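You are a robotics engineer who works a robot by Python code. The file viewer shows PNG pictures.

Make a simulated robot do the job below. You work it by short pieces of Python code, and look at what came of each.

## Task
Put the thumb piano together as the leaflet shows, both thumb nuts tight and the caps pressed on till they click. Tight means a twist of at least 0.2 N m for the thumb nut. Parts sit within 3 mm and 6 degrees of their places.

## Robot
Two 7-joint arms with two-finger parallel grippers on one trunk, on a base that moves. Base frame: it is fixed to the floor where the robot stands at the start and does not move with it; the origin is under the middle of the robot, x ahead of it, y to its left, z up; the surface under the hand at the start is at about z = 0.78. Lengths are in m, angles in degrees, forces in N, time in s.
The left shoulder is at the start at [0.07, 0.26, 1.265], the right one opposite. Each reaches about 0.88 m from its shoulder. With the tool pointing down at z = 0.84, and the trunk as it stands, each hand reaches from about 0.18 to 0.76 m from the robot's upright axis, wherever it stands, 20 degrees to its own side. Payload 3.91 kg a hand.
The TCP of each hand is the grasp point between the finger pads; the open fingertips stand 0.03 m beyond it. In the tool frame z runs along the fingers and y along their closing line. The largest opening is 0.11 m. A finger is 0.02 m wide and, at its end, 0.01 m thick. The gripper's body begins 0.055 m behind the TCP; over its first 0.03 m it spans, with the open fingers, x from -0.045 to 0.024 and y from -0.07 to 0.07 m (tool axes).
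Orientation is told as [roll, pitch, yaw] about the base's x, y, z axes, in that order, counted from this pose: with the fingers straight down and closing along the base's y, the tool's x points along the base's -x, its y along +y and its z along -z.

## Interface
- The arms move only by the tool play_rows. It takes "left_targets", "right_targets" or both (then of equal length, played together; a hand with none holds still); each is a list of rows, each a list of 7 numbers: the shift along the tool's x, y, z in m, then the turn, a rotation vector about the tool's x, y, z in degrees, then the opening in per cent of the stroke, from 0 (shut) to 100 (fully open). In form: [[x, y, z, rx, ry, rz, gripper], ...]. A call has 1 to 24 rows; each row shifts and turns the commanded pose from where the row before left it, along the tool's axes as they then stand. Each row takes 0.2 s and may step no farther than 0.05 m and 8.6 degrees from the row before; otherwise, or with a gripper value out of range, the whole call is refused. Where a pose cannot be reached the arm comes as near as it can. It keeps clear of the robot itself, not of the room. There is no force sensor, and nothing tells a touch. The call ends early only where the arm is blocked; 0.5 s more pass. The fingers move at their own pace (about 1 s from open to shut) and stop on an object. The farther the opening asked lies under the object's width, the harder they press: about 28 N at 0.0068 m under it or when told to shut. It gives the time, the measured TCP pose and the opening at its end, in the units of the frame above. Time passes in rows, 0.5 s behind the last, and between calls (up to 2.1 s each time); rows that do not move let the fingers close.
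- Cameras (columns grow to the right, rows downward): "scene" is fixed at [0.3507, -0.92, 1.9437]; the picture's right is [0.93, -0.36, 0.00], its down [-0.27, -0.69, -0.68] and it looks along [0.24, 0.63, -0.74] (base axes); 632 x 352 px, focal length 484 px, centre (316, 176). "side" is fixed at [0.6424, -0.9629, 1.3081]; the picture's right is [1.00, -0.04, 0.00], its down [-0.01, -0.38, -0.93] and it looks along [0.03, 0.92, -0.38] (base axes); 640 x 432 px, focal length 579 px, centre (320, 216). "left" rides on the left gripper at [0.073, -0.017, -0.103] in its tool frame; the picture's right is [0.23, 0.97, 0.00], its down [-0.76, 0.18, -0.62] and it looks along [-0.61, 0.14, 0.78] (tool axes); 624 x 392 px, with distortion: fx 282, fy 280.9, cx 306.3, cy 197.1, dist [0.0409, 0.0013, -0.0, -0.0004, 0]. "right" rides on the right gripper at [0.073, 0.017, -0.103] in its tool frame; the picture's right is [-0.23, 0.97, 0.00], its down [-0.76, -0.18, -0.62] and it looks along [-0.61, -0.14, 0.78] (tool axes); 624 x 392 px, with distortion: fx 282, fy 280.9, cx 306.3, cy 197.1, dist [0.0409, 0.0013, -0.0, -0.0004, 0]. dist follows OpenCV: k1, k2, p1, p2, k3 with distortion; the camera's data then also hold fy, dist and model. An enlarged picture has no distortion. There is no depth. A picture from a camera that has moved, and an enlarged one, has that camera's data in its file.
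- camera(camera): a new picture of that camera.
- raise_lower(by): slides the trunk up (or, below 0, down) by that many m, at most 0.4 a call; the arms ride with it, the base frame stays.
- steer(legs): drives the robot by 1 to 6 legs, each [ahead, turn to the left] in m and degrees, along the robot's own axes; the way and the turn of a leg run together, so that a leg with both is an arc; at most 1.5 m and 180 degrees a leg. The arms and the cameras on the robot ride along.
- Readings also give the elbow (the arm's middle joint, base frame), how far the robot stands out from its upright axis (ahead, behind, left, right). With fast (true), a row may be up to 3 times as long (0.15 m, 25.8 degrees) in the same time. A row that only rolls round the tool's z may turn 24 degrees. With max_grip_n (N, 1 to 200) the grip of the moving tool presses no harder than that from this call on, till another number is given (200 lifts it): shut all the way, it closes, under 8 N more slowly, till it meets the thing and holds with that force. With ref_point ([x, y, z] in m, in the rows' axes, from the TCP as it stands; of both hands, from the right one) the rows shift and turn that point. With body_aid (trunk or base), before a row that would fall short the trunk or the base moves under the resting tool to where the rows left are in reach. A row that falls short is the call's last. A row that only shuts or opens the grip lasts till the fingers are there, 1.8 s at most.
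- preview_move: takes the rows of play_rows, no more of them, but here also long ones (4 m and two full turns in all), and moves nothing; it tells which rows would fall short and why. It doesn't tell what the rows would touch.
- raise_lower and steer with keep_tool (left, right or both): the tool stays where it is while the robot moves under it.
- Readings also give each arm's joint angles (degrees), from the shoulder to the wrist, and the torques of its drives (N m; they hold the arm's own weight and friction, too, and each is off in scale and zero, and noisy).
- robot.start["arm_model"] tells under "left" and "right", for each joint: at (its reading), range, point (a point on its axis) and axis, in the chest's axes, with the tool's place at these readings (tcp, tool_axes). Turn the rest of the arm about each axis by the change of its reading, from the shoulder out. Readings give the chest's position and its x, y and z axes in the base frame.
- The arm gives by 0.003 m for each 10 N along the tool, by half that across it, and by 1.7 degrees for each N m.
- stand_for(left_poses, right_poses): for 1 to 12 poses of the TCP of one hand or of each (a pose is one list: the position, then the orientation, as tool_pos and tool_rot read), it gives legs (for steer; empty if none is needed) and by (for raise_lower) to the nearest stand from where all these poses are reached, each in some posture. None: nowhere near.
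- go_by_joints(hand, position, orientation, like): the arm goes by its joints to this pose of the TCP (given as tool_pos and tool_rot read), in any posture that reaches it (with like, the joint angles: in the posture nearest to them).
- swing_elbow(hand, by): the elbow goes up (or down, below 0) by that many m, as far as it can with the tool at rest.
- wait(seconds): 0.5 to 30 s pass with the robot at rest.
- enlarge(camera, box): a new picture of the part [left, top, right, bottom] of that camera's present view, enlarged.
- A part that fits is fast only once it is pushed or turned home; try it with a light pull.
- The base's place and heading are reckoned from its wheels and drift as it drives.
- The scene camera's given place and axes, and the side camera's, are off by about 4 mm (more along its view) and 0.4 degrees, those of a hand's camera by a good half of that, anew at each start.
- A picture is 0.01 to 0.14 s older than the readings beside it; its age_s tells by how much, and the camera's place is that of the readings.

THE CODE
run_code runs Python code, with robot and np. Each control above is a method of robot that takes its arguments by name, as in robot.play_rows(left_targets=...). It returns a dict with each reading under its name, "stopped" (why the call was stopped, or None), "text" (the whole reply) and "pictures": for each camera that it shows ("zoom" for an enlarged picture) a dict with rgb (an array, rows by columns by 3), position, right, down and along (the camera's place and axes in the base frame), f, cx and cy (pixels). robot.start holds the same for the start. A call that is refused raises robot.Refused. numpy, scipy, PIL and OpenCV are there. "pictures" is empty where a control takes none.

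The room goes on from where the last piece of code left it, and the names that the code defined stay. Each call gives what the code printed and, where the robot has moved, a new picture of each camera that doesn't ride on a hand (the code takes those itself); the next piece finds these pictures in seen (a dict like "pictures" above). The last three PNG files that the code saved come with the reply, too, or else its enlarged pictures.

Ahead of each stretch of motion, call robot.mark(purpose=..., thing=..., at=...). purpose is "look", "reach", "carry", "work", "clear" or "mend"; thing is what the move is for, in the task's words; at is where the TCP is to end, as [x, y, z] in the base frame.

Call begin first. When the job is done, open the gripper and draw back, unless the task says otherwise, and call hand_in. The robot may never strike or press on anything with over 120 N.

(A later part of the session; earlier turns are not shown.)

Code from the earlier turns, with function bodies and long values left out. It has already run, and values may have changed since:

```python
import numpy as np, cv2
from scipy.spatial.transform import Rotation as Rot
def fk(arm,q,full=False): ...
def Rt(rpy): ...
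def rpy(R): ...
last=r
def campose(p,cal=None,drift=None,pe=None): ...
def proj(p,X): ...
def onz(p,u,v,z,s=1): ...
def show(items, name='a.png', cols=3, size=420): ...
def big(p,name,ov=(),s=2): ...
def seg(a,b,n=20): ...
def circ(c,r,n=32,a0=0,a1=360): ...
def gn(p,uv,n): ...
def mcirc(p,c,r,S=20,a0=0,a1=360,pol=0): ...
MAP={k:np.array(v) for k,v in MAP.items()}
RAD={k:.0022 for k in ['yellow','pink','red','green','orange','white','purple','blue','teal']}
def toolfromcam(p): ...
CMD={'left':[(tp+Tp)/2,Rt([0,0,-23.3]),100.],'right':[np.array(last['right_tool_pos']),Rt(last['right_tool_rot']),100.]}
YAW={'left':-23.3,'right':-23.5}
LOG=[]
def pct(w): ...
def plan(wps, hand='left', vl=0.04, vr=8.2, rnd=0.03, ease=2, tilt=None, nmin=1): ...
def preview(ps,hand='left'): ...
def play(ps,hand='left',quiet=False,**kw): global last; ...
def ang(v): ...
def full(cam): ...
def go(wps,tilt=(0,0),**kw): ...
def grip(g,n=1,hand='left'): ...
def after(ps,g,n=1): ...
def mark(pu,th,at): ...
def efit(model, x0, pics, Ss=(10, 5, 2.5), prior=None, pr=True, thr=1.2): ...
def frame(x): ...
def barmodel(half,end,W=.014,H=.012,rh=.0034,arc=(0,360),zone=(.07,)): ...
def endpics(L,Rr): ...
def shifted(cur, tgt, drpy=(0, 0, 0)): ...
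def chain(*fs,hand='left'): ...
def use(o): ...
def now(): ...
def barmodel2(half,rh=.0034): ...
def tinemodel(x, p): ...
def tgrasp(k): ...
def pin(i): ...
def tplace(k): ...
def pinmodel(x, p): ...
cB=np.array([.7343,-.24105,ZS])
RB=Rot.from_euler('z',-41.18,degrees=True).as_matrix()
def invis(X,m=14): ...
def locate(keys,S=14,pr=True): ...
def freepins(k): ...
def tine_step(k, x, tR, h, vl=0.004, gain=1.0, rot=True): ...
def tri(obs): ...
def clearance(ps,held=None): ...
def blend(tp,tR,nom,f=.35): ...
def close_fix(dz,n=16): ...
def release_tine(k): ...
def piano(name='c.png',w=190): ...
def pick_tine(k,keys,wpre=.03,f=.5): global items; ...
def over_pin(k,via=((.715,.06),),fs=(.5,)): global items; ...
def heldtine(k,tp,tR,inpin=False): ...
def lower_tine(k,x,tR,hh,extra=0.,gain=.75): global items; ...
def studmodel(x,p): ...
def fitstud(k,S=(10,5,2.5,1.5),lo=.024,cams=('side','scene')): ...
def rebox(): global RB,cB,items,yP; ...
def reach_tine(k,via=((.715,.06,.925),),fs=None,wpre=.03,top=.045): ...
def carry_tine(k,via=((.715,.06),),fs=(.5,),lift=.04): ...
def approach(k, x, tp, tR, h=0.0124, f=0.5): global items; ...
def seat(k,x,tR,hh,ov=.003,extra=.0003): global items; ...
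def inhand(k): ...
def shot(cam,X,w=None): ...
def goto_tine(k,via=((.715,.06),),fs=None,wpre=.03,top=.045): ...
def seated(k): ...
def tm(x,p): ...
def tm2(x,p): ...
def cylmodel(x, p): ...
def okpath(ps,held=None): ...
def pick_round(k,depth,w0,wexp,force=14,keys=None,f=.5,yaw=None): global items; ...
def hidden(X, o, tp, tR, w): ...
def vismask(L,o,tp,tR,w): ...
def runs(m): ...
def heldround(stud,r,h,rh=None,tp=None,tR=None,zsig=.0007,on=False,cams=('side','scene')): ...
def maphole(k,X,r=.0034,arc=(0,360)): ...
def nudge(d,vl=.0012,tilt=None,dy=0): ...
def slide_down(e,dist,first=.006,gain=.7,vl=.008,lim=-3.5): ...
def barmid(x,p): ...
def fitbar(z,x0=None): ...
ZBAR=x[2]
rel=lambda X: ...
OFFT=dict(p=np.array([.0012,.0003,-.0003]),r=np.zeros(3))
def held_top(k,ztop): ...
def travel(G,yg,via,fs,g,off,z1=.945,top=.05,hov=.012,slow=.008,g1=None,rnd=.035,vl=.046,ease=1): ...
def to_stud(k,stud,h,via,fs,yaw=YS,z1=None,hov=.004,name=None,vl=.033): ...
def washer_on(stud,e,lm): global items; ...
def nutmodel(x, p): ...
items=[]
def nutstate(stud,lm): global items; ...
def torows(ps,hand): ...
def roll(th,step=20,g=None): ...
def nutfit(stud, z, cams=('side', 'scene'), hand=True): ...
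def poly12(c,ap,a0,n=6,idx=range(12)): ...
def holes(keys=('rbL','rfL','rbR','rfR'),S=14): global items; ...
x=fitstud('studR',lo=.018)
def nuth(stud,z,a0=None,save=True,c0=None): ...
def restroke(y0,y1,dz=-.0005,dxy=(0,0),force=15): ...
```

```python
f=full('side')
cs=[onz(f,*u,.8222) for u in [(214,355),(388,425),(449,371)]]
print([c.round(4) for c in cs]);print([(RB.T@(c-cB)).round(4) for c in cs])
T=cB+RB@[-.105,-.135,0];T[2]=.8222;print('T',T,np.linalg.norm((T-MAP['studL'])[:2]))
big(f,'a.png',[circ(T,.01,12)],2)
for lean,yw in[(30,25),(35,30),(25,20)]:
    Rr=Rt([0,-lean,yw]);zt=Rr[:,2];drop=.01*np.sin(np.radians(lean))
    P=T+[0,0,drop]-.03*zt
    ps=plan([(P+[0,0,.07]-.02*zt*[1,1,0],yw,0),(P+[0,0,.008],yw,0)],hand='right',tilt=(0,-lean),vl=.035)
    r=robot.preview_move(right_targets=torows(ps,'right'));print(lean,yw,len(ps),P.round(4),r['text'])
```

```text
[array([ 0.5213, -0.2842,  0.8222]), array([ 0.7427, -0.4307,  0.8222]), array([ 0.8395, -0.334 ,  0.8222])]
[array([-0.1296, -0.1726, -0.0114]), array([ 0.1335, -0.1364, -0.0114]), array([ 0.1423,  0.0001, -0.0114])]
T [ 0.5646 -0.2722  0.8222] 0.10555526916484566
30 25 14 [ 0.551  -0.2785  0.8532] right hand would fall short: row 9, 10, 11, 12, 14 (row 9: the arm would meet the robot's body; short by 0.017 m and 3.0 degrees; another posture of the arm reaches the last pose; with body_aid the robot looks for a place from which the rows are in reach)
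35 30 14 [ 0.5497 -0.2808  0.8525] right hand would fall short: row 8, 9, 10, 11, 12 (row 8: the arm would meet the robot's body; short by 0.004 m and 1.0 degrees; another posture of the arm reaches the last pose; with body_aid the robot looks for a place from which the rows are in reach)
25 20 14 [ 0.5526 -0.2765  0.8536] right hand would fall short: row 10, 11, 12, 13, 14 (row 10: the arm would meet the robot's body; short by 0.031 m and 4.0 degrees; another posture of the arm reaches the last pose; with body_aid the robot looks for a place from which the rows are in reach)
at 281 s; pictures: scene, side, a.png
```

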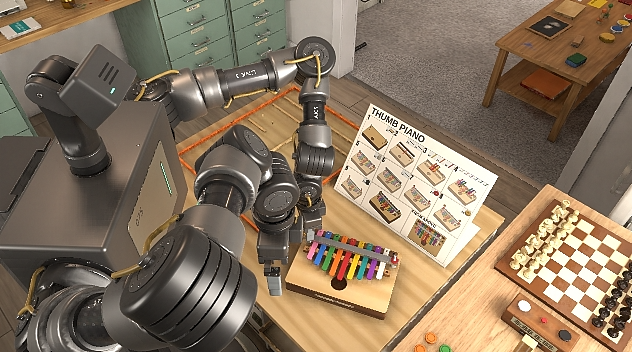

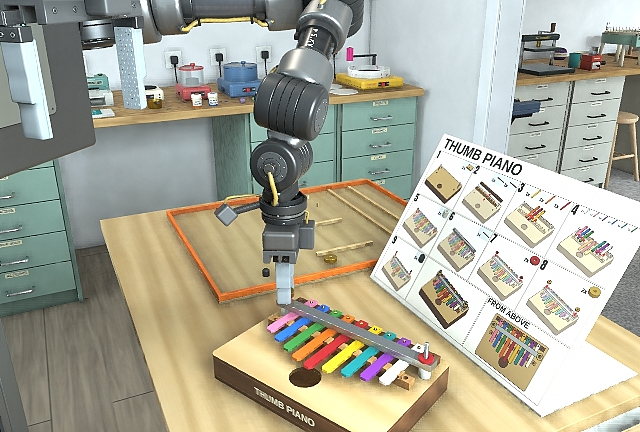

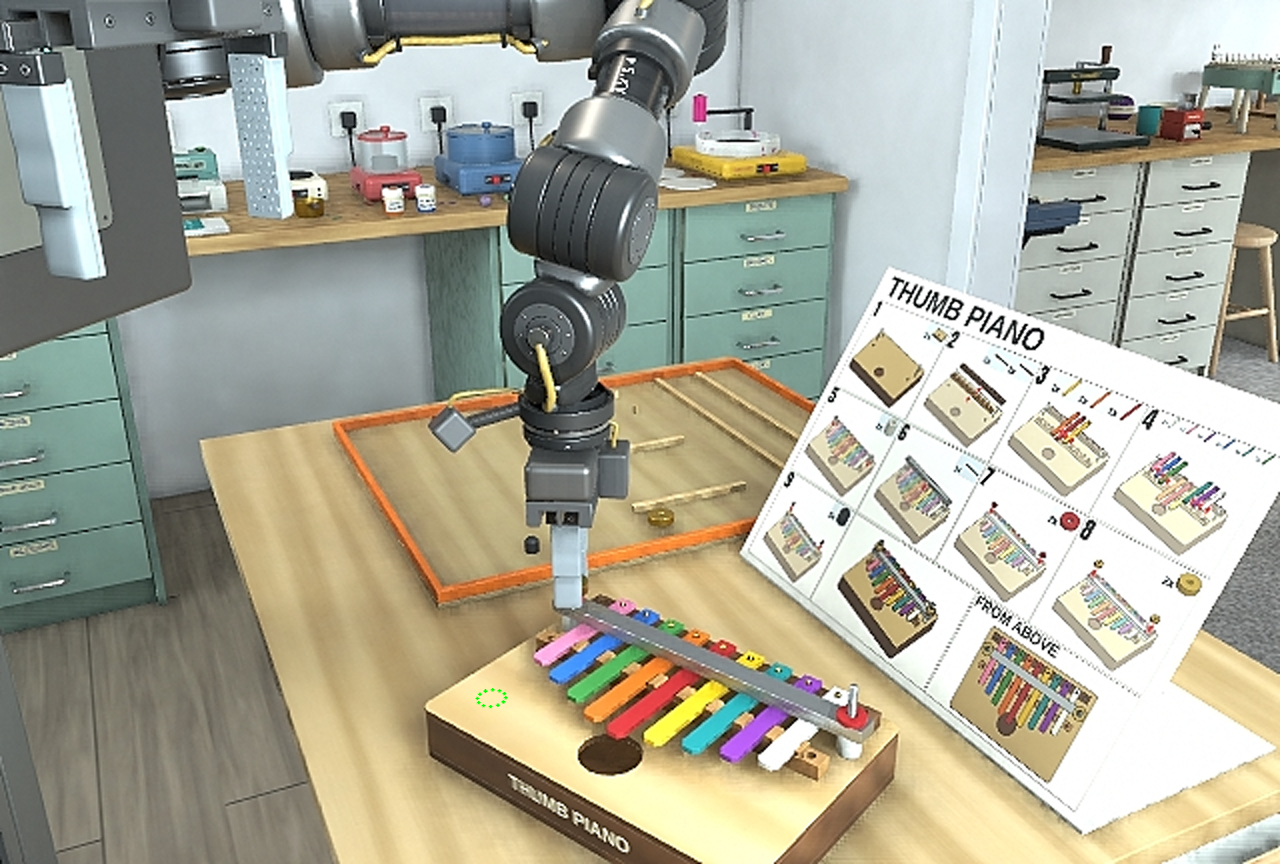

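```python
def rplan(lx,ly,lean,yw,rollx=0,h=.008):
    T=cB+RB@[lx,ly,0];T[2]=.8222
    Rr=Rt([rollx,-lean,yw]);zt=Rr[:,2];drop=.01*(abs(Rr[2,0])+abs(Rr[2,1]))
    P=T+[0,0,drop]-.03*zt
    return T,P,plan([(P+[0,0,.07]-.03*zt*[1,1,0],yw,0),(P+[0,0,h],yw,0)],hand='right',tilt=(rollx,-lean),vl=.035)
for lx,ly,lean,yw in[(-.105,-.155,45,30),(-.105,-.155,45,50),(-.105,-.155,35,50),(-.06,-.155,35,30),(-.06,-.155,35,50),(-.06,-.155,45,15),(0,-.16,30,20),(0,-.16,30,45),(.05,-.155,25,10),(.1,-.15,20,0)]:
    T,P,ps=rplan(lx,ly,lean,yw)
    r=robot.preview_move(right_targets=torows(ps,'right'));print(lx,ly,lean,yw,len(ps),T.round(3),r['text'][:200])
```

```text
-0.105 -0.155 45 30 14 [ 0.551 -0.287  0.822] right hand would fall short: row 9, 10, 11, 12, 13 (row 9: joint 5, 7 at its end (1 is at the shoulder); short by 0.013 m and 2.0 degrees; another posture of the arm reaches the last pose; with body_a
-0.105 -0.155 45 50 14 [ 0.551 -0.287  0.822] right hand would fall short: row 6, 7, 8, 9, 10, 11 (row 6: joint 7 at its end (1 is at the shoulder); short by 0.017 m and 4.0 degrees; another posture of the arm reaches the last pose; with body_aid
-0.105 -0.155 35 50 14 [ 0.551 -0.287  0.822] right hand would fall short: row 6, 7, 8, 9, 10, 11 (row 6: joint 7 at its end (1 is at the shoulder); short by 0.031 m and 7.0 degrees; another posture of the arm reaches the last pose; with body_aid
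-0.06 -0.155 35 30 14 [ 0.585 -0.317  0.822] right hand would fall short: row 7, 8, 9, 10, 11, 12 (row 7: the arm would meet the robot's body; short by 0.008 m and 2.0 degrees; another posture of the arm reaches the last pose; with body_aid the 
-0.06 -0.155 35 50 14 [ 0.585 -0.317  0.822] right hand would fall short: row 5, 6, 7, 8, 9, 10, 11, 12, 13, 14 (row 5: joint 7 at its end (1 is at the shoulder); short by 0.02 m and 5.0 degrees; another posture of the arm reaches the last pose;
-0.06 -0.155 45 15 14 [ 0.585 -0.317  0.822] right hand would fall short: row 11, 12, 13 (row 11: joint 2, 7 at its end (1 is at the shoulder); short by 0.006 m and 1.0 degrees; another posture of the arm reaches the last pose; with body_aid the
0 -0.16 30 20 14 [ 0.627 -0.36   0.822] right hand would fall short: row 8, 9, 10, 11, 12 (row 8: the arm would meet the robot's body; short by 0.032 m and 5.0 degrees; another posture of the arm reaches the last pose; with body_aid the rob
0 -0.16 30 45 14 [ 0.627 -0.36   0.822] right hand would fall short: row 5, 6, 7, 8, 9, 10, 11, 12 (row 5: joint 3, 7 at its end (1 is at the shoulder); short by 0.011 m and 3.0 degrees; another posture of the arm reaches the last pose; wit
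0.05 -0.155 25 10 14 [ 0.668 -0.39   0.822] right hand would fall short: row 9, 10, 11, 12 (row 9: joint 3, 7 at its end (1 is at the shoulder); short by 0.035 m and 4.0 degrees; another posture of the arm reaches the last pose; with body_aid t
0.1 -0.15 20 0 15 [ 0.709 -0.419  0.822] right hand would fall short: row 10, 11, 12, 13, 15 (row 10: joint 3, 7 at its end (1 is at the shoulder); short by 0.034 m and 3.0 degrees; another posture of the arm reaches the last pose; with body
at 281 s; pictures: scene, side
```

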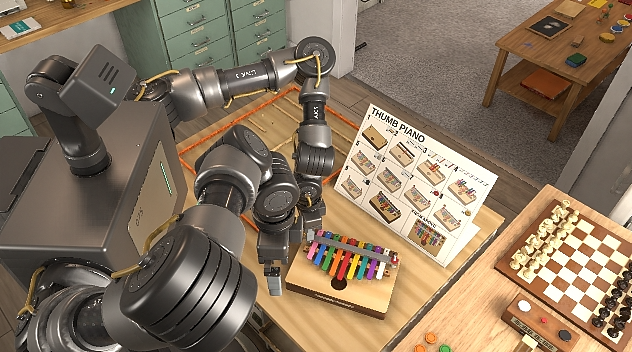

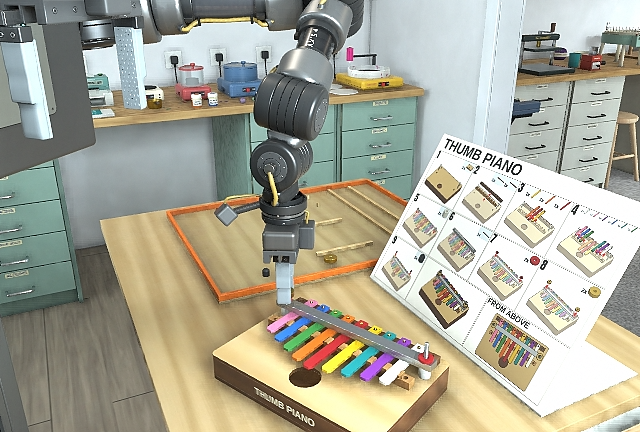

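```python
def rplan(lx,ly,lean,phi,psi,h=.008,vl=.035):
    T=cB+RB@[lx,ly,0];T[2]=.8222
    ax=np.array([np.sin(np.radians(phi)),-np.cos(np.radians(phi)),0])
    Rr=Rot.from_rotvec(ax*np.radians(lean)).as_matrix()@Rt([0,0,psi]);e=rpy(Rr);zt=Rr[:,2];drop=.01*(abs(Rr[2,0])+abs(Rr[2,1]))
    P=T+[0,0,drop]-.03*zt
    return T,P,Rr,plan([(P+[0,0,.07]-.03*zt*[1,1,0],e[2],0),(P+[0,0,h],e[2],0)],hand='right',tilt=e[:2],vl=vl)
for a in[(-.105,-.155,35,30,-60),(-.105,-.155,25,30,-60),(-.105,-.155,35,10,-80),(-.105,-.155,35,45,-45),(-.105,-.155,25,45,-45),(-.07,-.157,25,30,-60),(-.07,-.157,35,30,-60),(-.07,-.157,30,0,-90),(-.07,-.157,30,-20,-20),(-.105,-.155,35,-10,-10)]:
    T,P,Rr,ps=rplan(*a)
    r=robot.preview_move(right_targets=torows(ps,'right'));print(a,Rr[:,2].round(2),len(ps),r['text'][:220])
```

```text
(-0.105, -0.155, 35, 30, -60) [ 0.5   0.29 -0.82] 14 every row is in reach
(-0.105, -0.155, 25, 30, -60) [ 0.37  0.21 -0.91] 14 every row is in reach
(-0.105, -0.155, 35, 10, -80) [ 0.56  0.1  -0.82] 14 every row is in reach
(-0.105, -0.155, 35, 45, -45) [ 0.41  0.41 -0.82] 14 every row is in reach
(-0.105, -0.155, 25, 45, -45) [ 0.3   0.3  -0.91] 14 every row is in reach
(-0.07, -0.157, 25, 30, -60) [ 0.37  0.21 -0.91] 14 every row is in reach
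(-0.07, -0.157, 35, 30, -60) [ 0.5   0.29 -0.82] 14 every row is in reach
(-0.07, -0.157, 30, 0, -90) [ 0.5   0.   -0.87] 14 every row is in reach
(-0.07, -0.157, 30, -20, -20) [ 0.47 -0.17 -0.87] 14 every row is in reach
(-0.105, -0.155, 35, -10, -10) [ 0.56 -0.1  -0.82] 14 right hand would fall short: row 11, 12 (row 11: joint 2, 5 at its end (1 is at the shoulder); short by 0.018 m and 2.0 degrees; another posture of the arm reaches the last pose; with body_aid the robot looks for a place
at 281 s; pictures: scene, side
```

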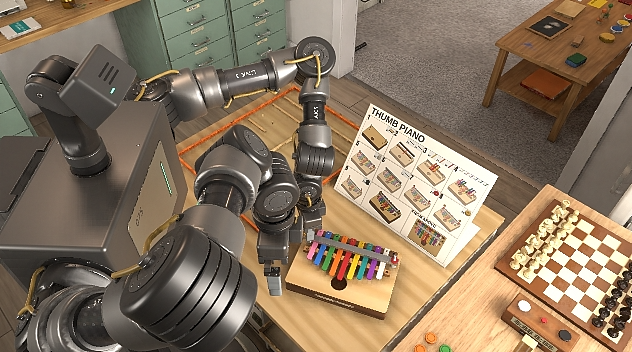

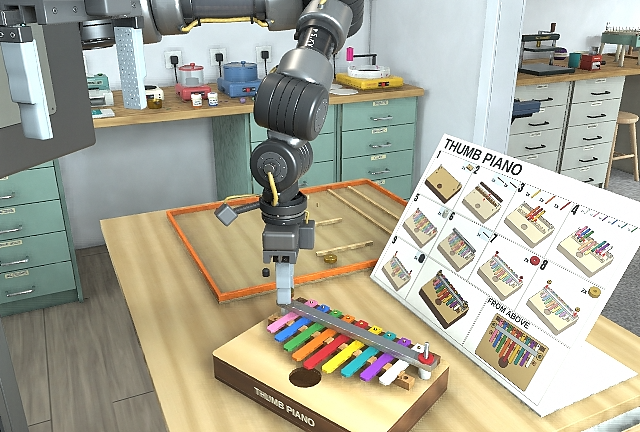

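```python
mark('work','thumb nut',[.6205,-.183,.884])
play(chain(lambda:grip(pct(.036)),lambda:roll(YAW['left']+42.2,24)))
x=nutfit('studL',.864);x2=nuth('studL',.864,save=False)
TR,PR,RR,ps=rplan(-.08,-.156,37,45,-45,h=.007)
r=robot.preview_move(right_targets=torows(ps,'right'));print(r['text'])
assert 'every row' in r['text']
mark('reach','box',PR)
play(ps,hand='right')
print(last['left_tool_pos'],last['chest position'])
p=shot('side',TR,70);big(p,'a.png',[circ(TR,.01,24),np.array([TR])],1.3)
```

```text
t284.5 n15 pos [ 0.6205 -0.182   0.8837] err [ 1.9  1.6 -0.3] rot [0.0, -0.1, -42.1] w 0.0357 q [86, 32, -111, 120, -71, -15, 157] tq [17.66, 1.8, 7.93, 0.77, -0.05, 0.01, 0.23]
nut top 864.29 foot over washer 1.37 xy [-0.52  0.59] tool z-cmd 0.07
nut top 863.88 foot over washer 0.96 xy [-0.61  0.42] flat dir vs pads 0.3 ap 13.16 tool z 884.11 -cmd 0.07 in hand [-0.52  0.25 20.23]
every row is in reach
t287.8 n14 pos [ 0.5551 -0.3169  0.8568] err [-1.6  0.3 -2.4] rot [36.8, -0.1, -44.9] w 0.0002 q [76, 8, -117, 109, -27, -36, -169] tq [20.0, -1.58, 7.45, 3.44, 1.31, 0.01, 0.25]
[0.6208, -0.1829, 0.8848] [0.1546, -0.2209, 1.2646]
at 288 s; pictures: scene, side, b.png, a.png
```

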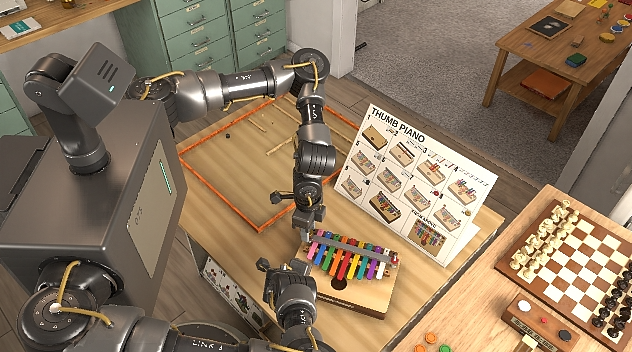

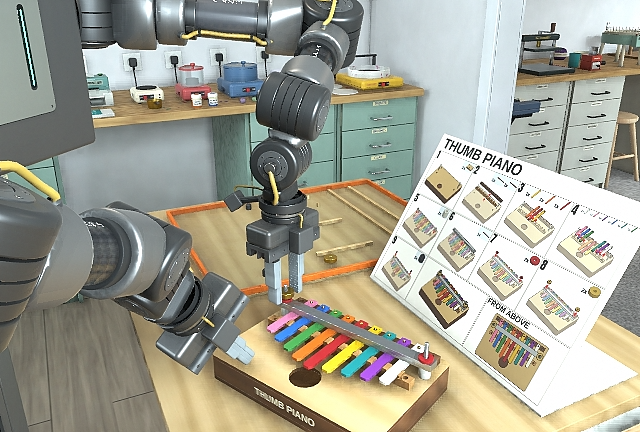

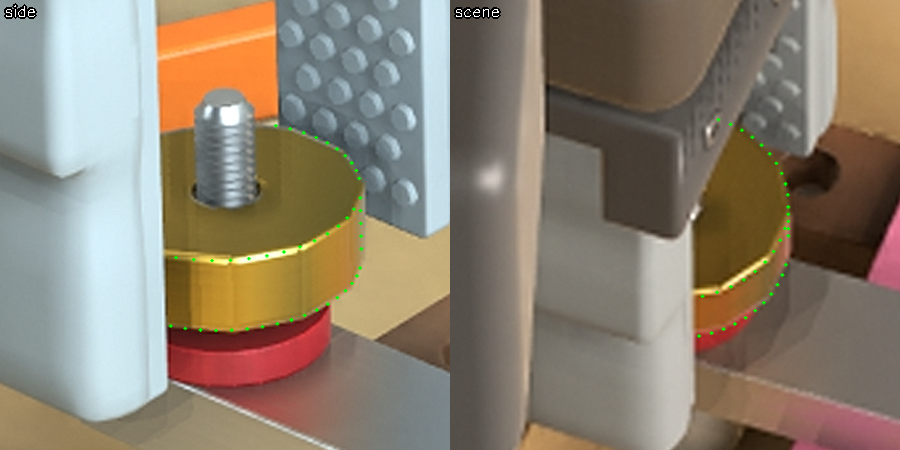

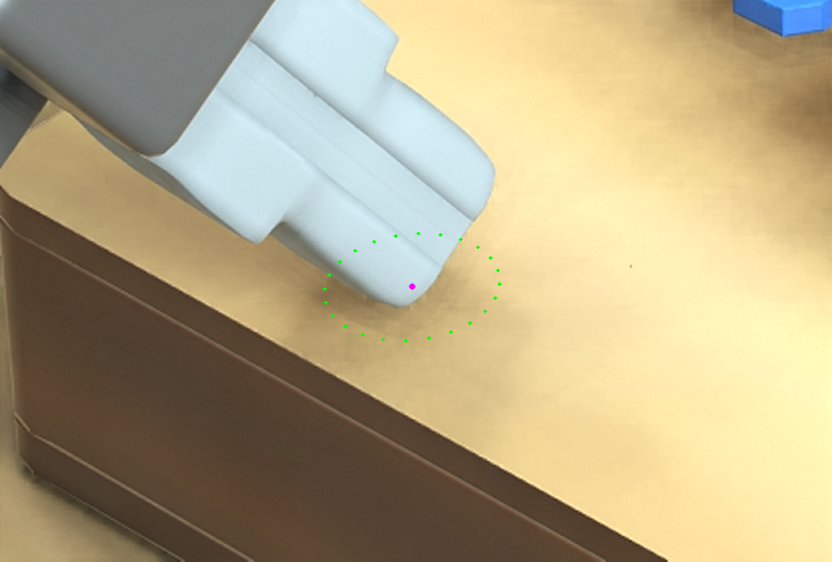

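```python
tq0=np.array(last['right_joint torques'])
def rn(d,vl=.002):
    p,R,g=CMD['right'];return plan([(p+np.array(d),YAW['right'],g)],hand='right',tilt=rpy(R)[:2],vl=vl,ease=0)
mark('work','box',PR)
play(rn([0,0,-.0085]),hand='right')
print((np.array(last['right_joint torques'])-tq0).round(2),last['right_elbow'])
p=shot('side',TR,70);big(p,'a.png',[circ(TR,.01,24),np.array([TR])],1.3)
```

```text
t288.9 n5 pos [ 0.5575 -0.315   0.8517] err [0.8 2.2 1. ] rot [36.9, -0.2, -44.9] w 0.0002 q [76, 8, -118, 108, -26, -36, -170] tq [18.23, -1.43, 6.09, 2.3, 0.9, 0.23, 0.29]
[-1.77  0.15 -1.36 -1.14 -0.41  0.22  0.04] [0.4362, -0.6583, 1.1587]
at 289 s; pictures: scene, side, a.png
```

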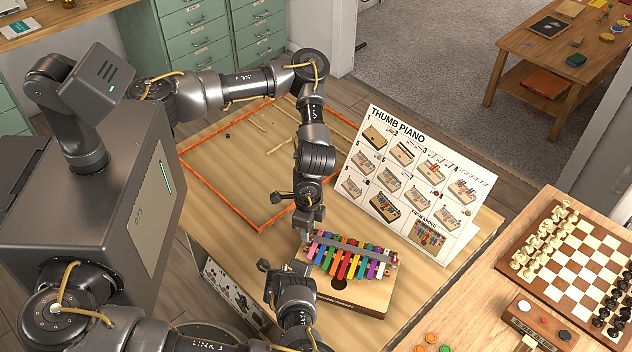

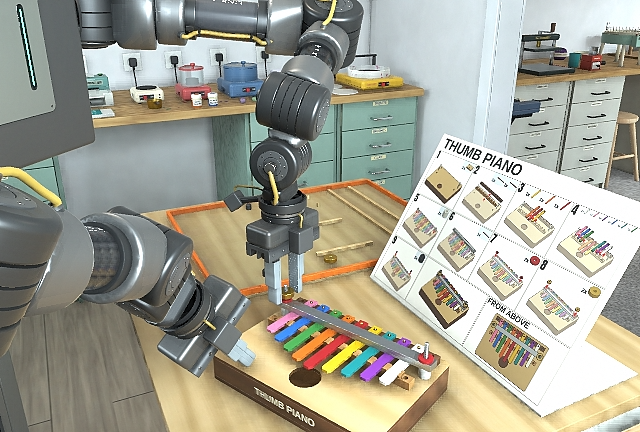

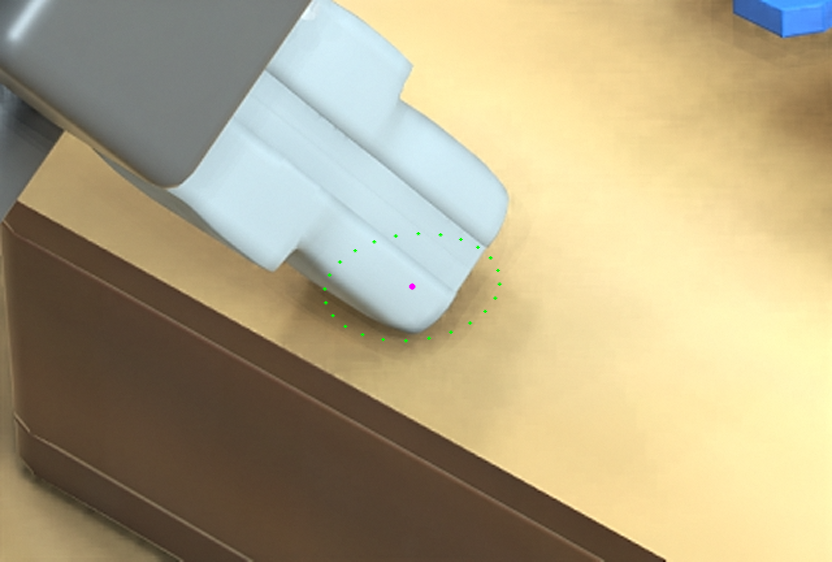

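```python
import re
def force(hand,tq0,r=None,tip=.03):
    r=last if r is None else r;q=r[hand+'_joint angles'];pos,R,pts,axs=fk(hand,q,True);X=pos+R[:,2]*tip
    J=np.array([np.cross(a,X-p) for a,p in zip(axs,pts)]);dt=np.array(r[hand+'_joint torques'])-tq0
    sg=np.array([.6,.5,.4,.4,.12,.12,.05]);F=np.linalg.lstsq(J/sg[:,None],-dt/sg,rcond=None)[0]
    C=np.array(r['chest axes']);return (C.T@F).round(1),(dt+J@F).round(2)
print(force('right',tq0))
```

```text
(array([-1.6, -1.9,  6.2]), array([ 0.05,  0.43,  0.11, -0.27,  0.02,  0.11,  0.04]))
at 289 s; pictures: none, as the robot has not moved
```

```python
play(rn([0,0,-.002],.002),hand='right');print(force('right',tq0))
mark('work','thumb nut',[.6205,-.183,.884])
p,R,g=CMD['left'];q=p+[0,0,-.0003]
play([(q,R,0.,YAW['left'])]*2,max_grip_n=15)
play(roll(264,22))
x2=nuth('studL',.8633)
```

```text
t289.3 n2 pos [ 0.5574 -0.315   0.8517] err [0.7 2.2 3. ] rot [37.1, 0.0, -44.9] w 0.0002 q [76, 8, -118, 108, -26, -36, -170] tq [16.84, -1.7, 4.7, 2.93, 0.68, 0.41, 0.27]
(array([-0.8, -2.6,  8.4]), array([-0.14,  0.45, -0.38,  0.1 ,  0.11,  0.  ,  0.02]))
t290.5 n2 pos [ 0.6205 -0.1825  0.8848] err [1.9 1.1 1.1] rot [0.1, -0.2, -42.2] w 0.0252 q [86, 33, -111, 120, -71, -15, 157] tq [16.36, 0.49, 8.77, 1.0, 1.0, 0.02, 0.24]
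t293.3 n12 pos [ 0.6208 -0.1841  0.8831] err [ 2.2 -0.5 -0.6] rot [-0.1, 0.1, 53.9] w 0.0245 q [94, 29, -124, 120, -60, -13, -106] tq [17.0, 0.4, 7.09, 1.1, 0.34, 0.48, 0.21]
nut top 863.76 foot over washer 0.83 xy [-0.78 -0.95] flat dir vs pads 7.5 ap 12.93 tool z 882.83 -cmd -0.91 in hand [-0.06 -0.3  19.07]
at 293 s; pictures: scene, side, b.png
```

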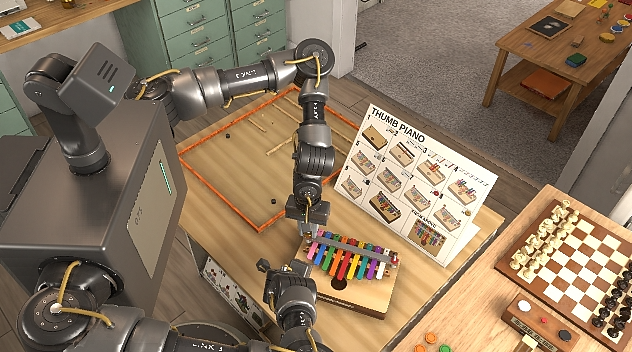

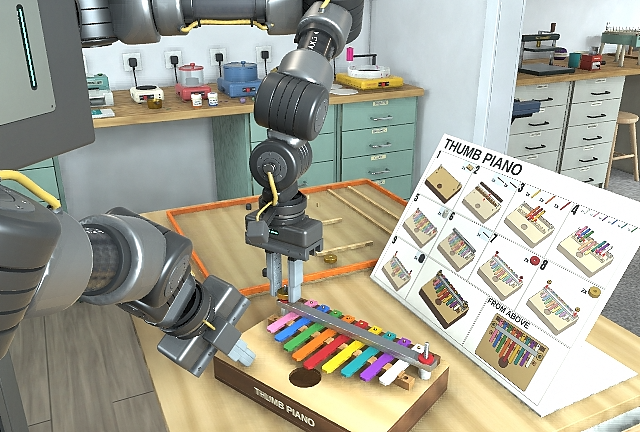

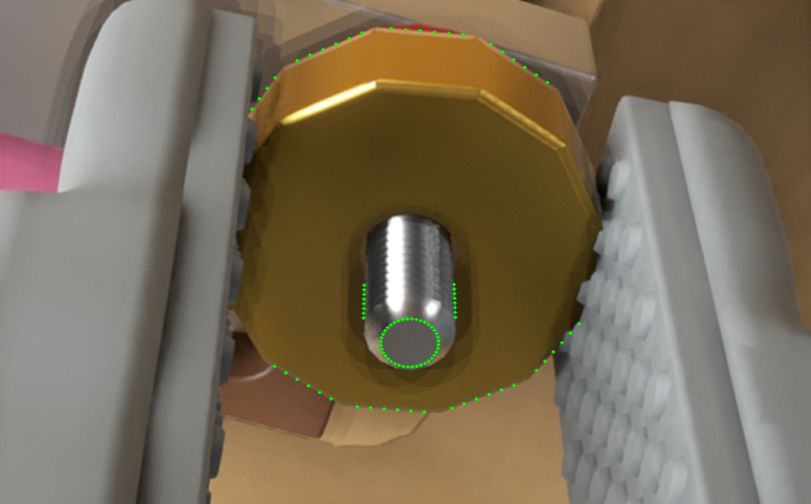

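```python
play(roll(60,20))
x2=nuth('studL',.8633);x=nutfit('studL',.8633)
```

```text
t294.4 n3 pos [ 0.6196 -0.1817  0.8841] err [1.  1.9 0.4] rot [-0.2, 0.1, -6.3] w 0.0245 q [95, 28, -128, 120, -56, -13, -166] tq [17.63, 0.86, 7.09, 0.12, 0.41, 0.15, 0.23]
nut top 863.51 foot over washer 0.58 xy [-0.6  0.4] flat dir vs pads 7.7 ap 13.08 tool z 883.78 -cmd 0.03 in hand [-0.75 -0.1  20.27]
nut top 865.76 foot over washer 2.83 xy [-0.56 -3.57] tool z-cmd 0.03
at 294 s; pictures: scene, side, b.png
```

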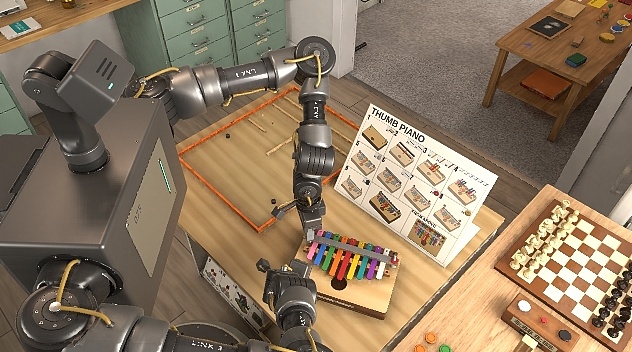

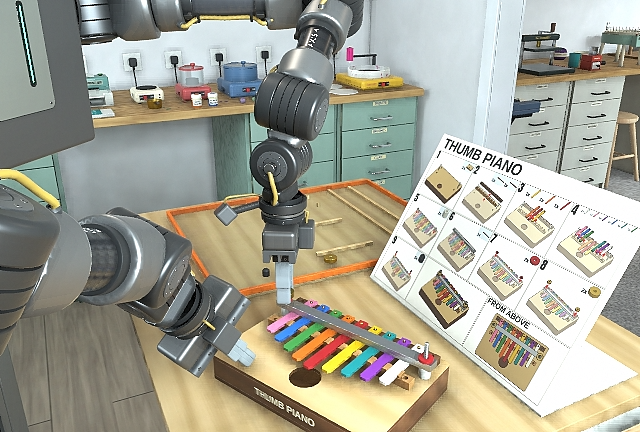

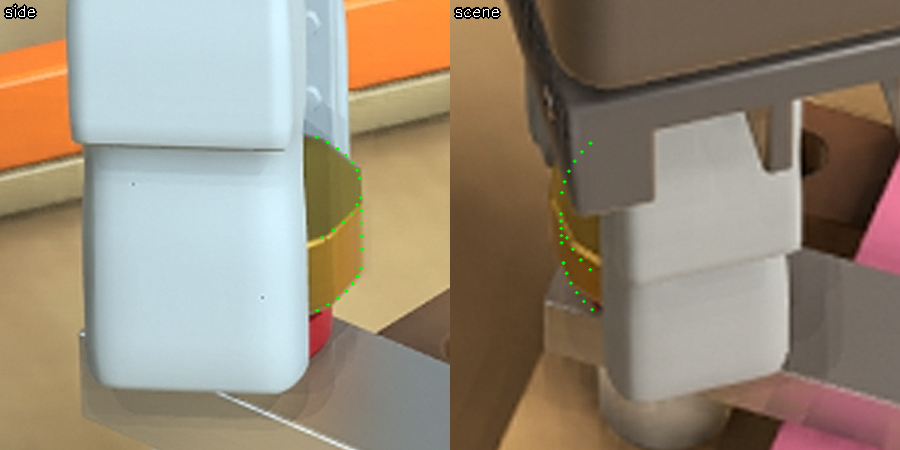

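```python
play(chain(lambda:grip(pct(.036)),lambda:roll(YAW['left']+58.3,24)))
x=nutfit('studL',.8635)
p,R,g=CMD['left'];play([(p,R,0.,YAW['left'])],max_grip_n=15)
def turn_until(steps,lim=.18,base=.23,step=20):
    for th in steps:
        r=play(roll(th,step));d=r['left_joint torques'][6]-base
        print('  yaw',round(YAW['left'],1),'dtq7 %.2f'%d,'lag %.1f'%((r['left_tool_rot'][2]-YAW['left']+180)%360-180))
        if abs(d)>lim: return True
    return False
print(turn_until([100,60,60]))
x2=nuth('studL',.863,save=False)
```

```text
t297.9 n14 pos [ 0.6193 -0.1818  0.8839] err [0.7 1.8 0.2] rot [0.1, -0.1, -58.3] w 0.0357 q [85, 33, -111, 119, -71, -15, 140] tq [17.05, 1.99, 7.51, 0.65, 0.05, -0.12, 0.18]
nut top 863.19 foot over washer 0.26 xy [-0.41  0.77] tool z-cmd -0.17
t299.1 n1 pos [ 0.6199 -0.1814  0.8841] err [1.3 2.2 0.4] rot [0.3, 0.0, -58.2] w 0.0253 q [85, 32, -111, 119, -72, -15, 140] tq [17.24, -0.07, 7.91, 0.51, 0.62, 0.07, 0.27]
t300.6 n5 pos [ 0.62   -0.182   0.8838] err [1.4 1.6 0.1] rot [0.0, -0.1, -158.2] w 0.0246 q [88, 32, -115, 120, -68, -14, 40] tq [17.55, 0.9, 7.66, 0.9, 0.31, -0.04, 0.18]
  yaw -158.3 dtq7 -0.05 lag 0.1
t301.6 n3 pos [ 0.6201 -0.1816  0.8836] err [ 1.5  2.  -0.1] rot [0.0, -0.1, 141.3] w 0.0246 q [90, 30, -119, 119, -64, -14, -20] tq [17.64, -0.45, 8.82, 0.72, 0.6, 0.16, 0.22]
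  yaw -218.3 dtq7 -0.01 lag -0.4
t303.6 n3 pos [ 0.6205 -0.1825  0.8839] err [1.9 1.1 0.2] rot [-0.3, 0.1, 81.5] w 0.0262 q [92, 30, -122, 120, -61, -14, -79] tq [18.7, 0.94, 8.06, 1.8, 0.03, 0.39, 0.31]
  yaw -278.3 dtq7 0.08 lag -0.2
False
nut top 863.02 foot over washer 0.09 xy [-0.57  0.17] flat dir vs pads -12.0 ap 12.98 tool z 883.23 -cmd -0.51 in hand [ 0.22 -0.21 20.21]
at 304 s; pictures: scene, side, b.png
```

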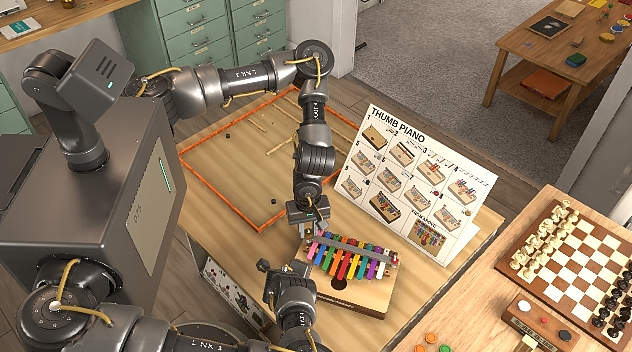

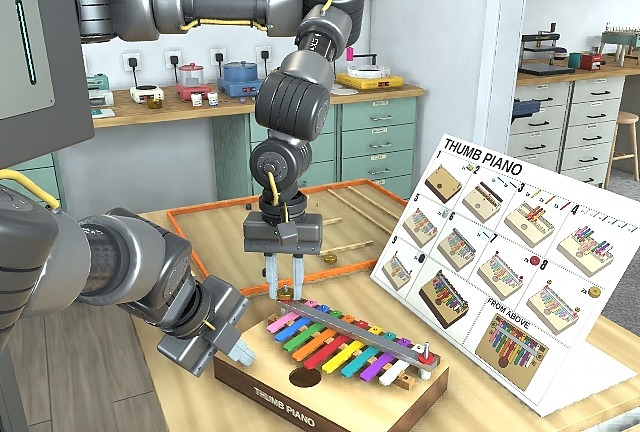

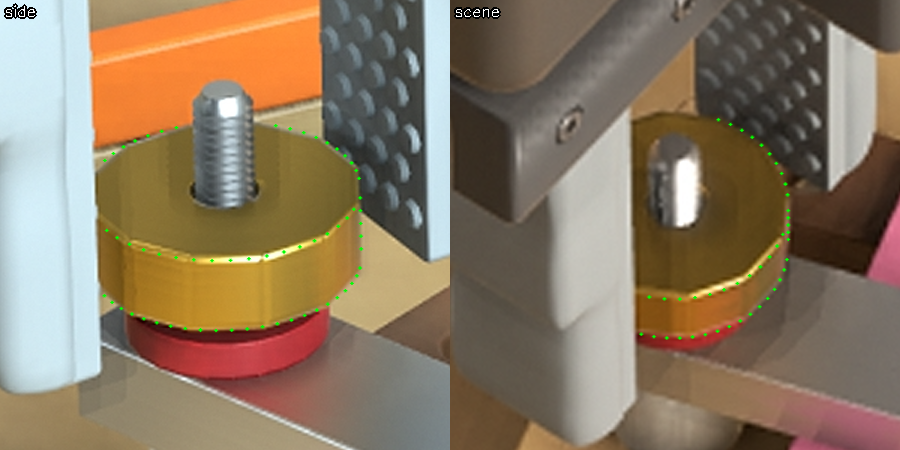

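```python
r=play(roll(10,5),max_grip_n=200)
def nutang(stud,z=.863,save=False):
    x=nuth(stud,z,save=save);a=(YAW['left']+np.degrees(x[3]));print('  nut angle mod 30: %.1f'%(a%30),'yaw %.1f'%YAW['left'],'tq7',last['left_joint torques'][6]);return x
x2=nutang('studL',save=True)
```

```text
t304.4 n2 pos [ 0.6205 -0.1827  0.8847] err [1.9 0.9 1. ] rot [0.1, 0.0, 71.7] w 0.0252 q [92, 30, -122, 119, -61, -13, -89] tq [18.74, 0.21, 7.85, 0.04, -0.03, -0.02, 0.2]
nut top 862.88 foot over washer -0.05 xy [-0.79  0.55] flat dir vs pads -2.1 ap 13.00 tool z 884.52 -cmd 0.77 in hand [-0.   -0.1  21.64]
  nut angle mod 30: 9.6 yaw -288.3 tq7 0.2
at 304 s; pictures: scene, side, b.png
```

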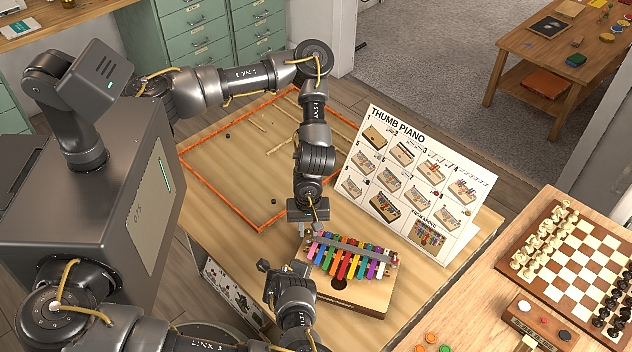

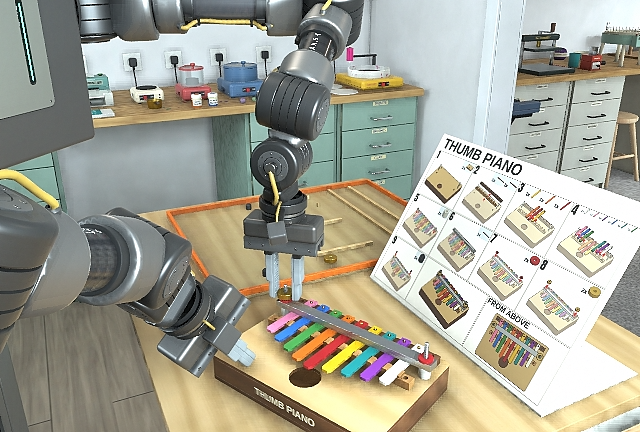

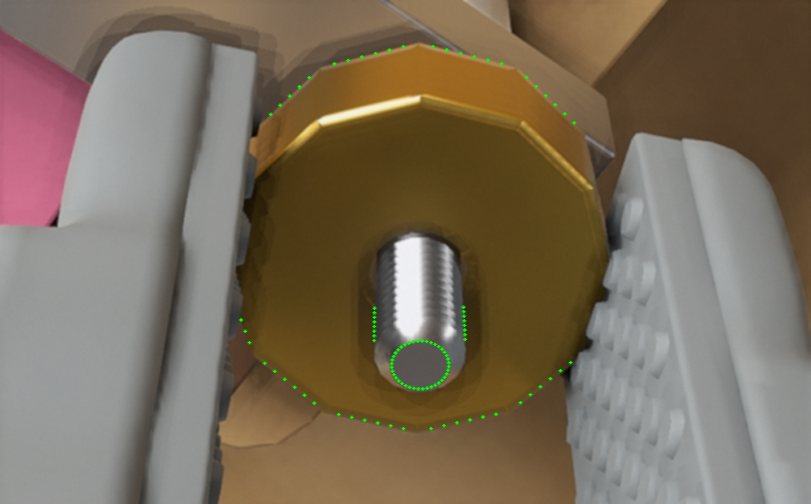

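```python
r=play(roll(8,4))
x2=nutang('studL',save=True)
```

```text
t305.1 n2 pos [ 0.6205 -0.1826  0.885 ] err [1.9 1.  1.3] rot [-0.1, 0.0, 64.0] w 0.0245 q [92, 29, -123, 120, -61, -14, -97] tq [17.93, 0.75, 7.79, 0.21, 0.13, 0.06, 0.13]
nut top 862.96 foot over washer 0.03 xy [-0.8  -0.21] flat dir vs pads 5.9 ap 13.02 tool z 884.59 -cmd 0.85 in hand [ 0.31 -0.14 21.64]
  nut angle mod 30: 9.6 yaw -296.3 tq7 0.13
at 305 s; pictures: scene, side, b.png
```

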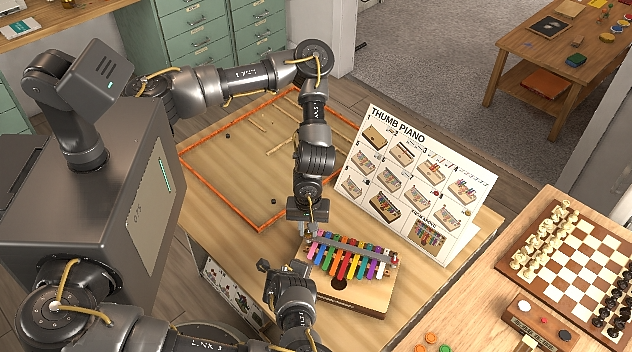

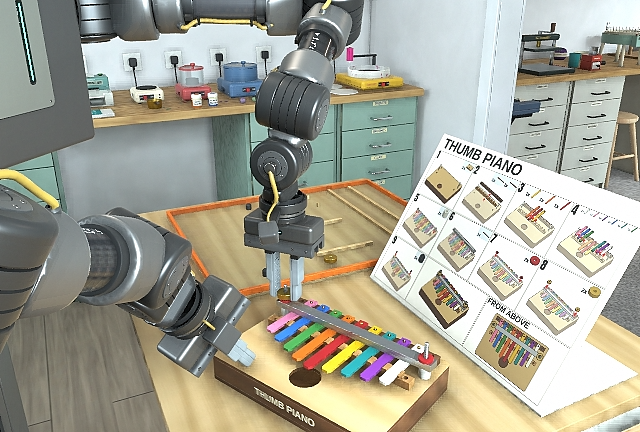

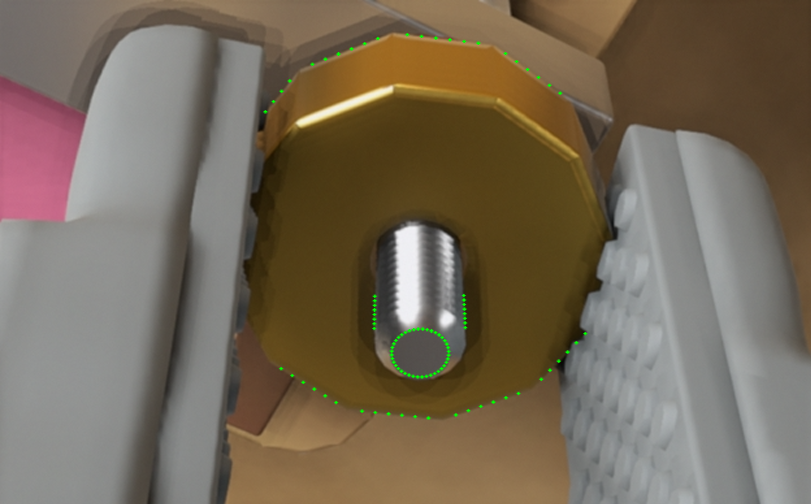

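```python
r=play(roll(5,5),max_grip_n=200)
x2=nutang('studL',save=True)
print([ (l['r']['left_joint torques'][6]) for l in LOG[-40:]])
```

```text
t305.7 n1 pos [ 0.6205 -0.1825  0.885 ] err [1.9 1.1 1.3] rot [-0.1, -0.1, 59.1] w 0.0244 q [92, 29, -123, 120, -61, -14, -101] tq [17.0, -0.27, 6.67, 1.61, 0.19, 0.42, -0.11]
nut top 862.98 foot over washer 0.06 xy [-1.56  0.31] flat dir vs pads 9.1 ap 13.07 tool z 884.95 -cmd 1.21 in hand [ 0.17 -0.13 21.97]
  nut angle mod 30: 7.8 yaw -301.3 tq7 -0.11
[0.23, 0.26, 0.25, 0.19, 0.19, 0.29, 0.27, 0.27, 0.19, 0.18, 0.29, 0.17, 0.23, 0.24, 0.25, 0.22, 0.2, 0.29, 0.29, 0.24, 0.27, 0.2, 0.2, 0.2, 0.21, 0.23, 0.23, 0.19, 0.22, 0.24, 0.21, 0.23, 0.18, 0.27, 0.18, 0.22, 0.31, 0.2, 0.13, -0.11]
at 306 s; pictures: scene, side, b.png
```

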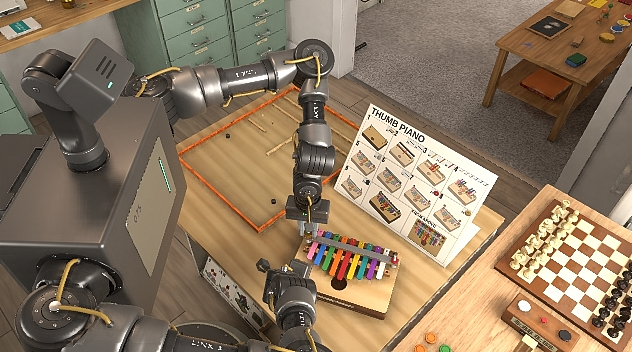

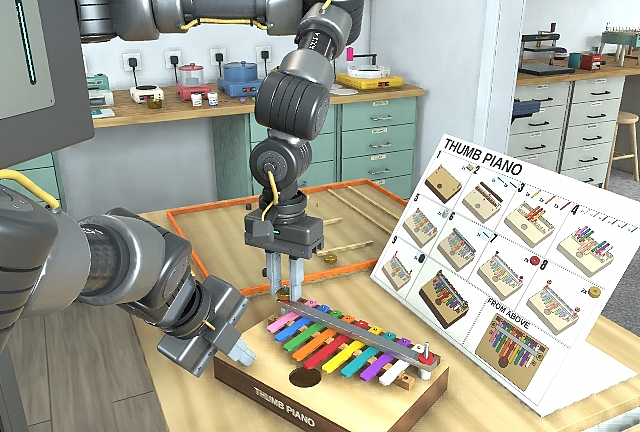

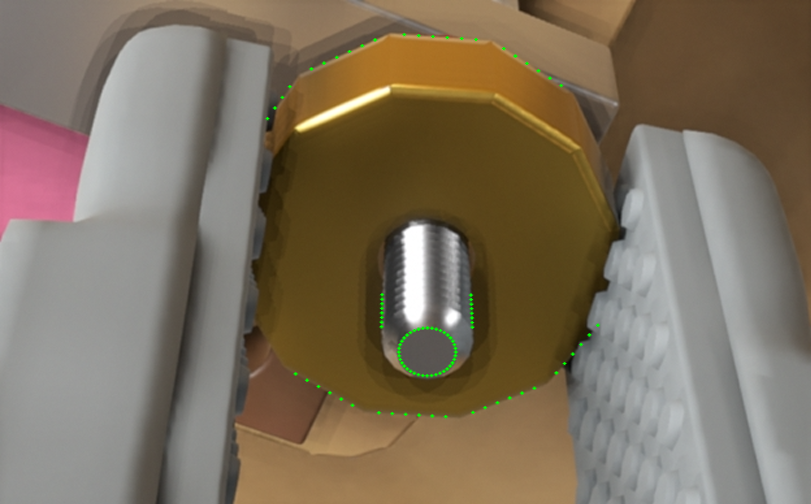

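```python
h=holes(('rfR',));x=fitstud('studR',lo=.018);print('studR',((x-MAP['studR'])*1000).round(2))
p=shot('side',MAP['nutB'],60);big(p,'a.png',[np.vstack(poly12(MAP['nutB'],.013,22.4+90))],1.2)
```

```text
rfR [-0.61  0.6   0.  ]
studR [-0.51  0.59 -0.  ]
at 306 s; pictures: a.png
```

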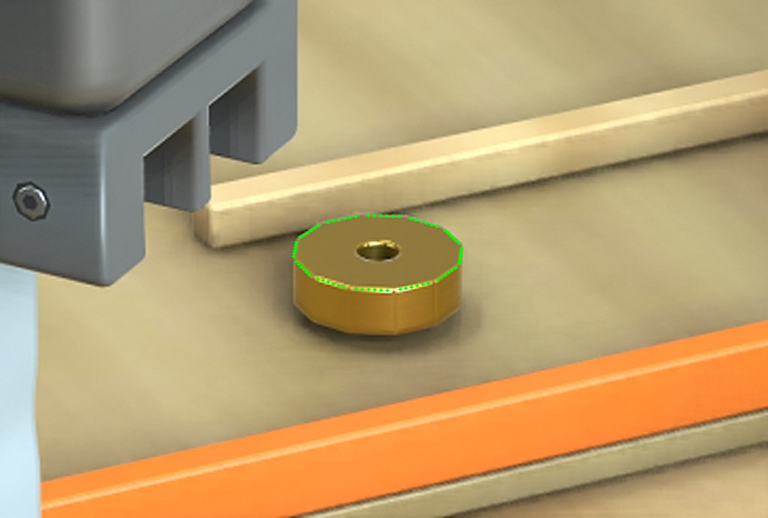

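```python
for k in('rbR','rfR','studR'): MAP[k]=MAP[k]+[-.00055,.0006,0]
for k in('rbL','rfL','studL'): MAP[k]=MAP[k]+[-.0007,.0005,0]
f=full('side');ps_=shot('side',MAP['nutB'],60)
a=onz(ps_,215/1.2,247/1.2,.7858);b=onz(ps_,760/1.2,130/1.2,.7858);d=(b-a)/np.linalg.norm(b-a);print(a,b,ang(d),'dist',np.cross(d,MAP['nutB']-a)[2],'along',d@(MAP['nutB']-a))
G=MAP['nutB']+[0,0,-.009+.03]
for yw in(-217.6,-247.6):
    sv=(list(CMD['left']),YAW['left']);CMD['left'][2]=pct(.039)
    ps=travel(G,yw,[(.665,-.06,.925)],[.55],pct(.039),OFFT,z1=.935,top=.055,hov=.017,rnd=.03);print(yw,len(ps));clearance(ps);preview(ps)
    CMD['left'],YAW['left']=sv
# sweep at the right stud
sv=(list(CMD['left']),YAW['left']);CMD['left']=[MAP['studR']+[0,0,.009],Rt([0,0,0]),0.];YAW['left']=0;clearance(roll(360,10));CMD['left'],YAW['left']=sv;print(CMD['left'],YAW)
```

```text
[0.6806 0.0902 0.7858] [0.7726 0.1296 0.7858] 23.1881448707993 dist -0.03251452387329758 along 0.012792295714957358
-217.6 16
leaflet clearance 0.04 at row 15 of 16
16 rows; every row is in reach
-247.6 12
leaflet clearance 0.072 at row 11 of 12
12 rows; every row is in reach
leaflet clearance 0.113 at row 16 of 36
[array([ 0.6186, -0.1836,  0.8837]), array([[-0.5195, -0.8545,  0.    ],
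       [-0.8545,  0.5195,  0.    ],
       [ 0.    ,  0.    , -1.    ]]), 0.0] {'left': np.float64(-301.3), 'right': np.float64(-45.000000000000014)}
at 306 s; pictures: scene, side, 1201_zoom.png
```

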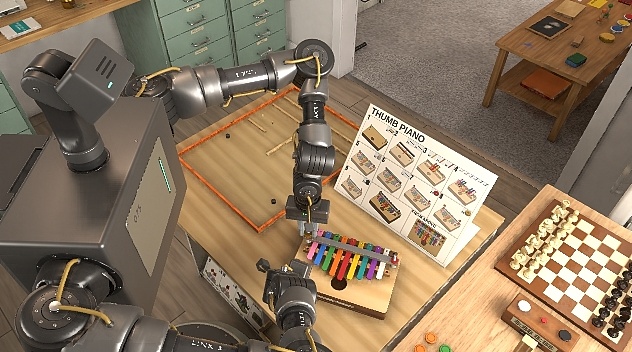

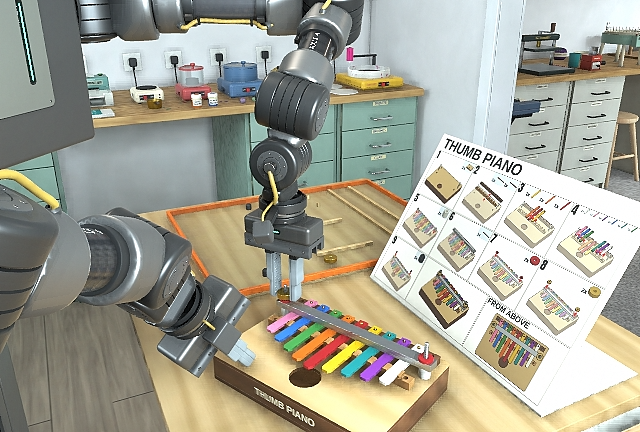

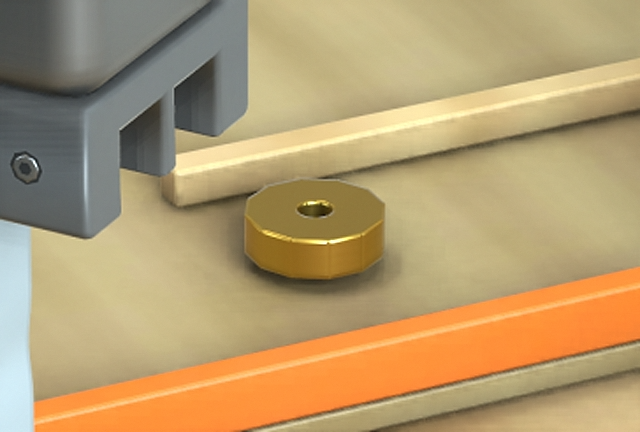

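```python
mark('clear','thumb nut',[.6205,-.183,.935])
play(grip(pct(.039)),quiet=True)
ps=travel(G,-247.6,[(.665,-.06,.925)],[.55],pct(.039),OFFT,z1=.935,top=.055,hov=.017,rnd=.03,vl=.04);okpath(ps)
mark('reach','thumb nut',G);play(ps)
items=[];tp,tR=locate(['nutB'],25);show(items,'a.png',2,300)
print(force('right',tq0))
```

```text
leaflet clearance 0.072 at row 12 of 13
t309.9 n13 pos [0.7058 0.0666 0.835 ] err [1.8 1.5 0.1] rot [0.2, 0.0, 112.3] w 0.0392 q [86, 67, -122, 104, -55, -10, -99] tq [12.11, 2.93, 7.17, -0.22, 0.12, -0.18, 0.22]
loc ['nutB'] [0.68 0.53 0.01] [ 0.01 -0.01  0.  ] maxres 0.2
tool [0.7064 0.0666 0.835 ] [  0.27   0.08 112.34] minus cmd [2.42 1.49 0.05]
(array([-0.4, -3.2,  9.5]), array([ 0.43,  0.08, -0.17, -0.15,  0.02,  0.07, -0.03]))
at 310 s; pictures: scene, side, a.png
```

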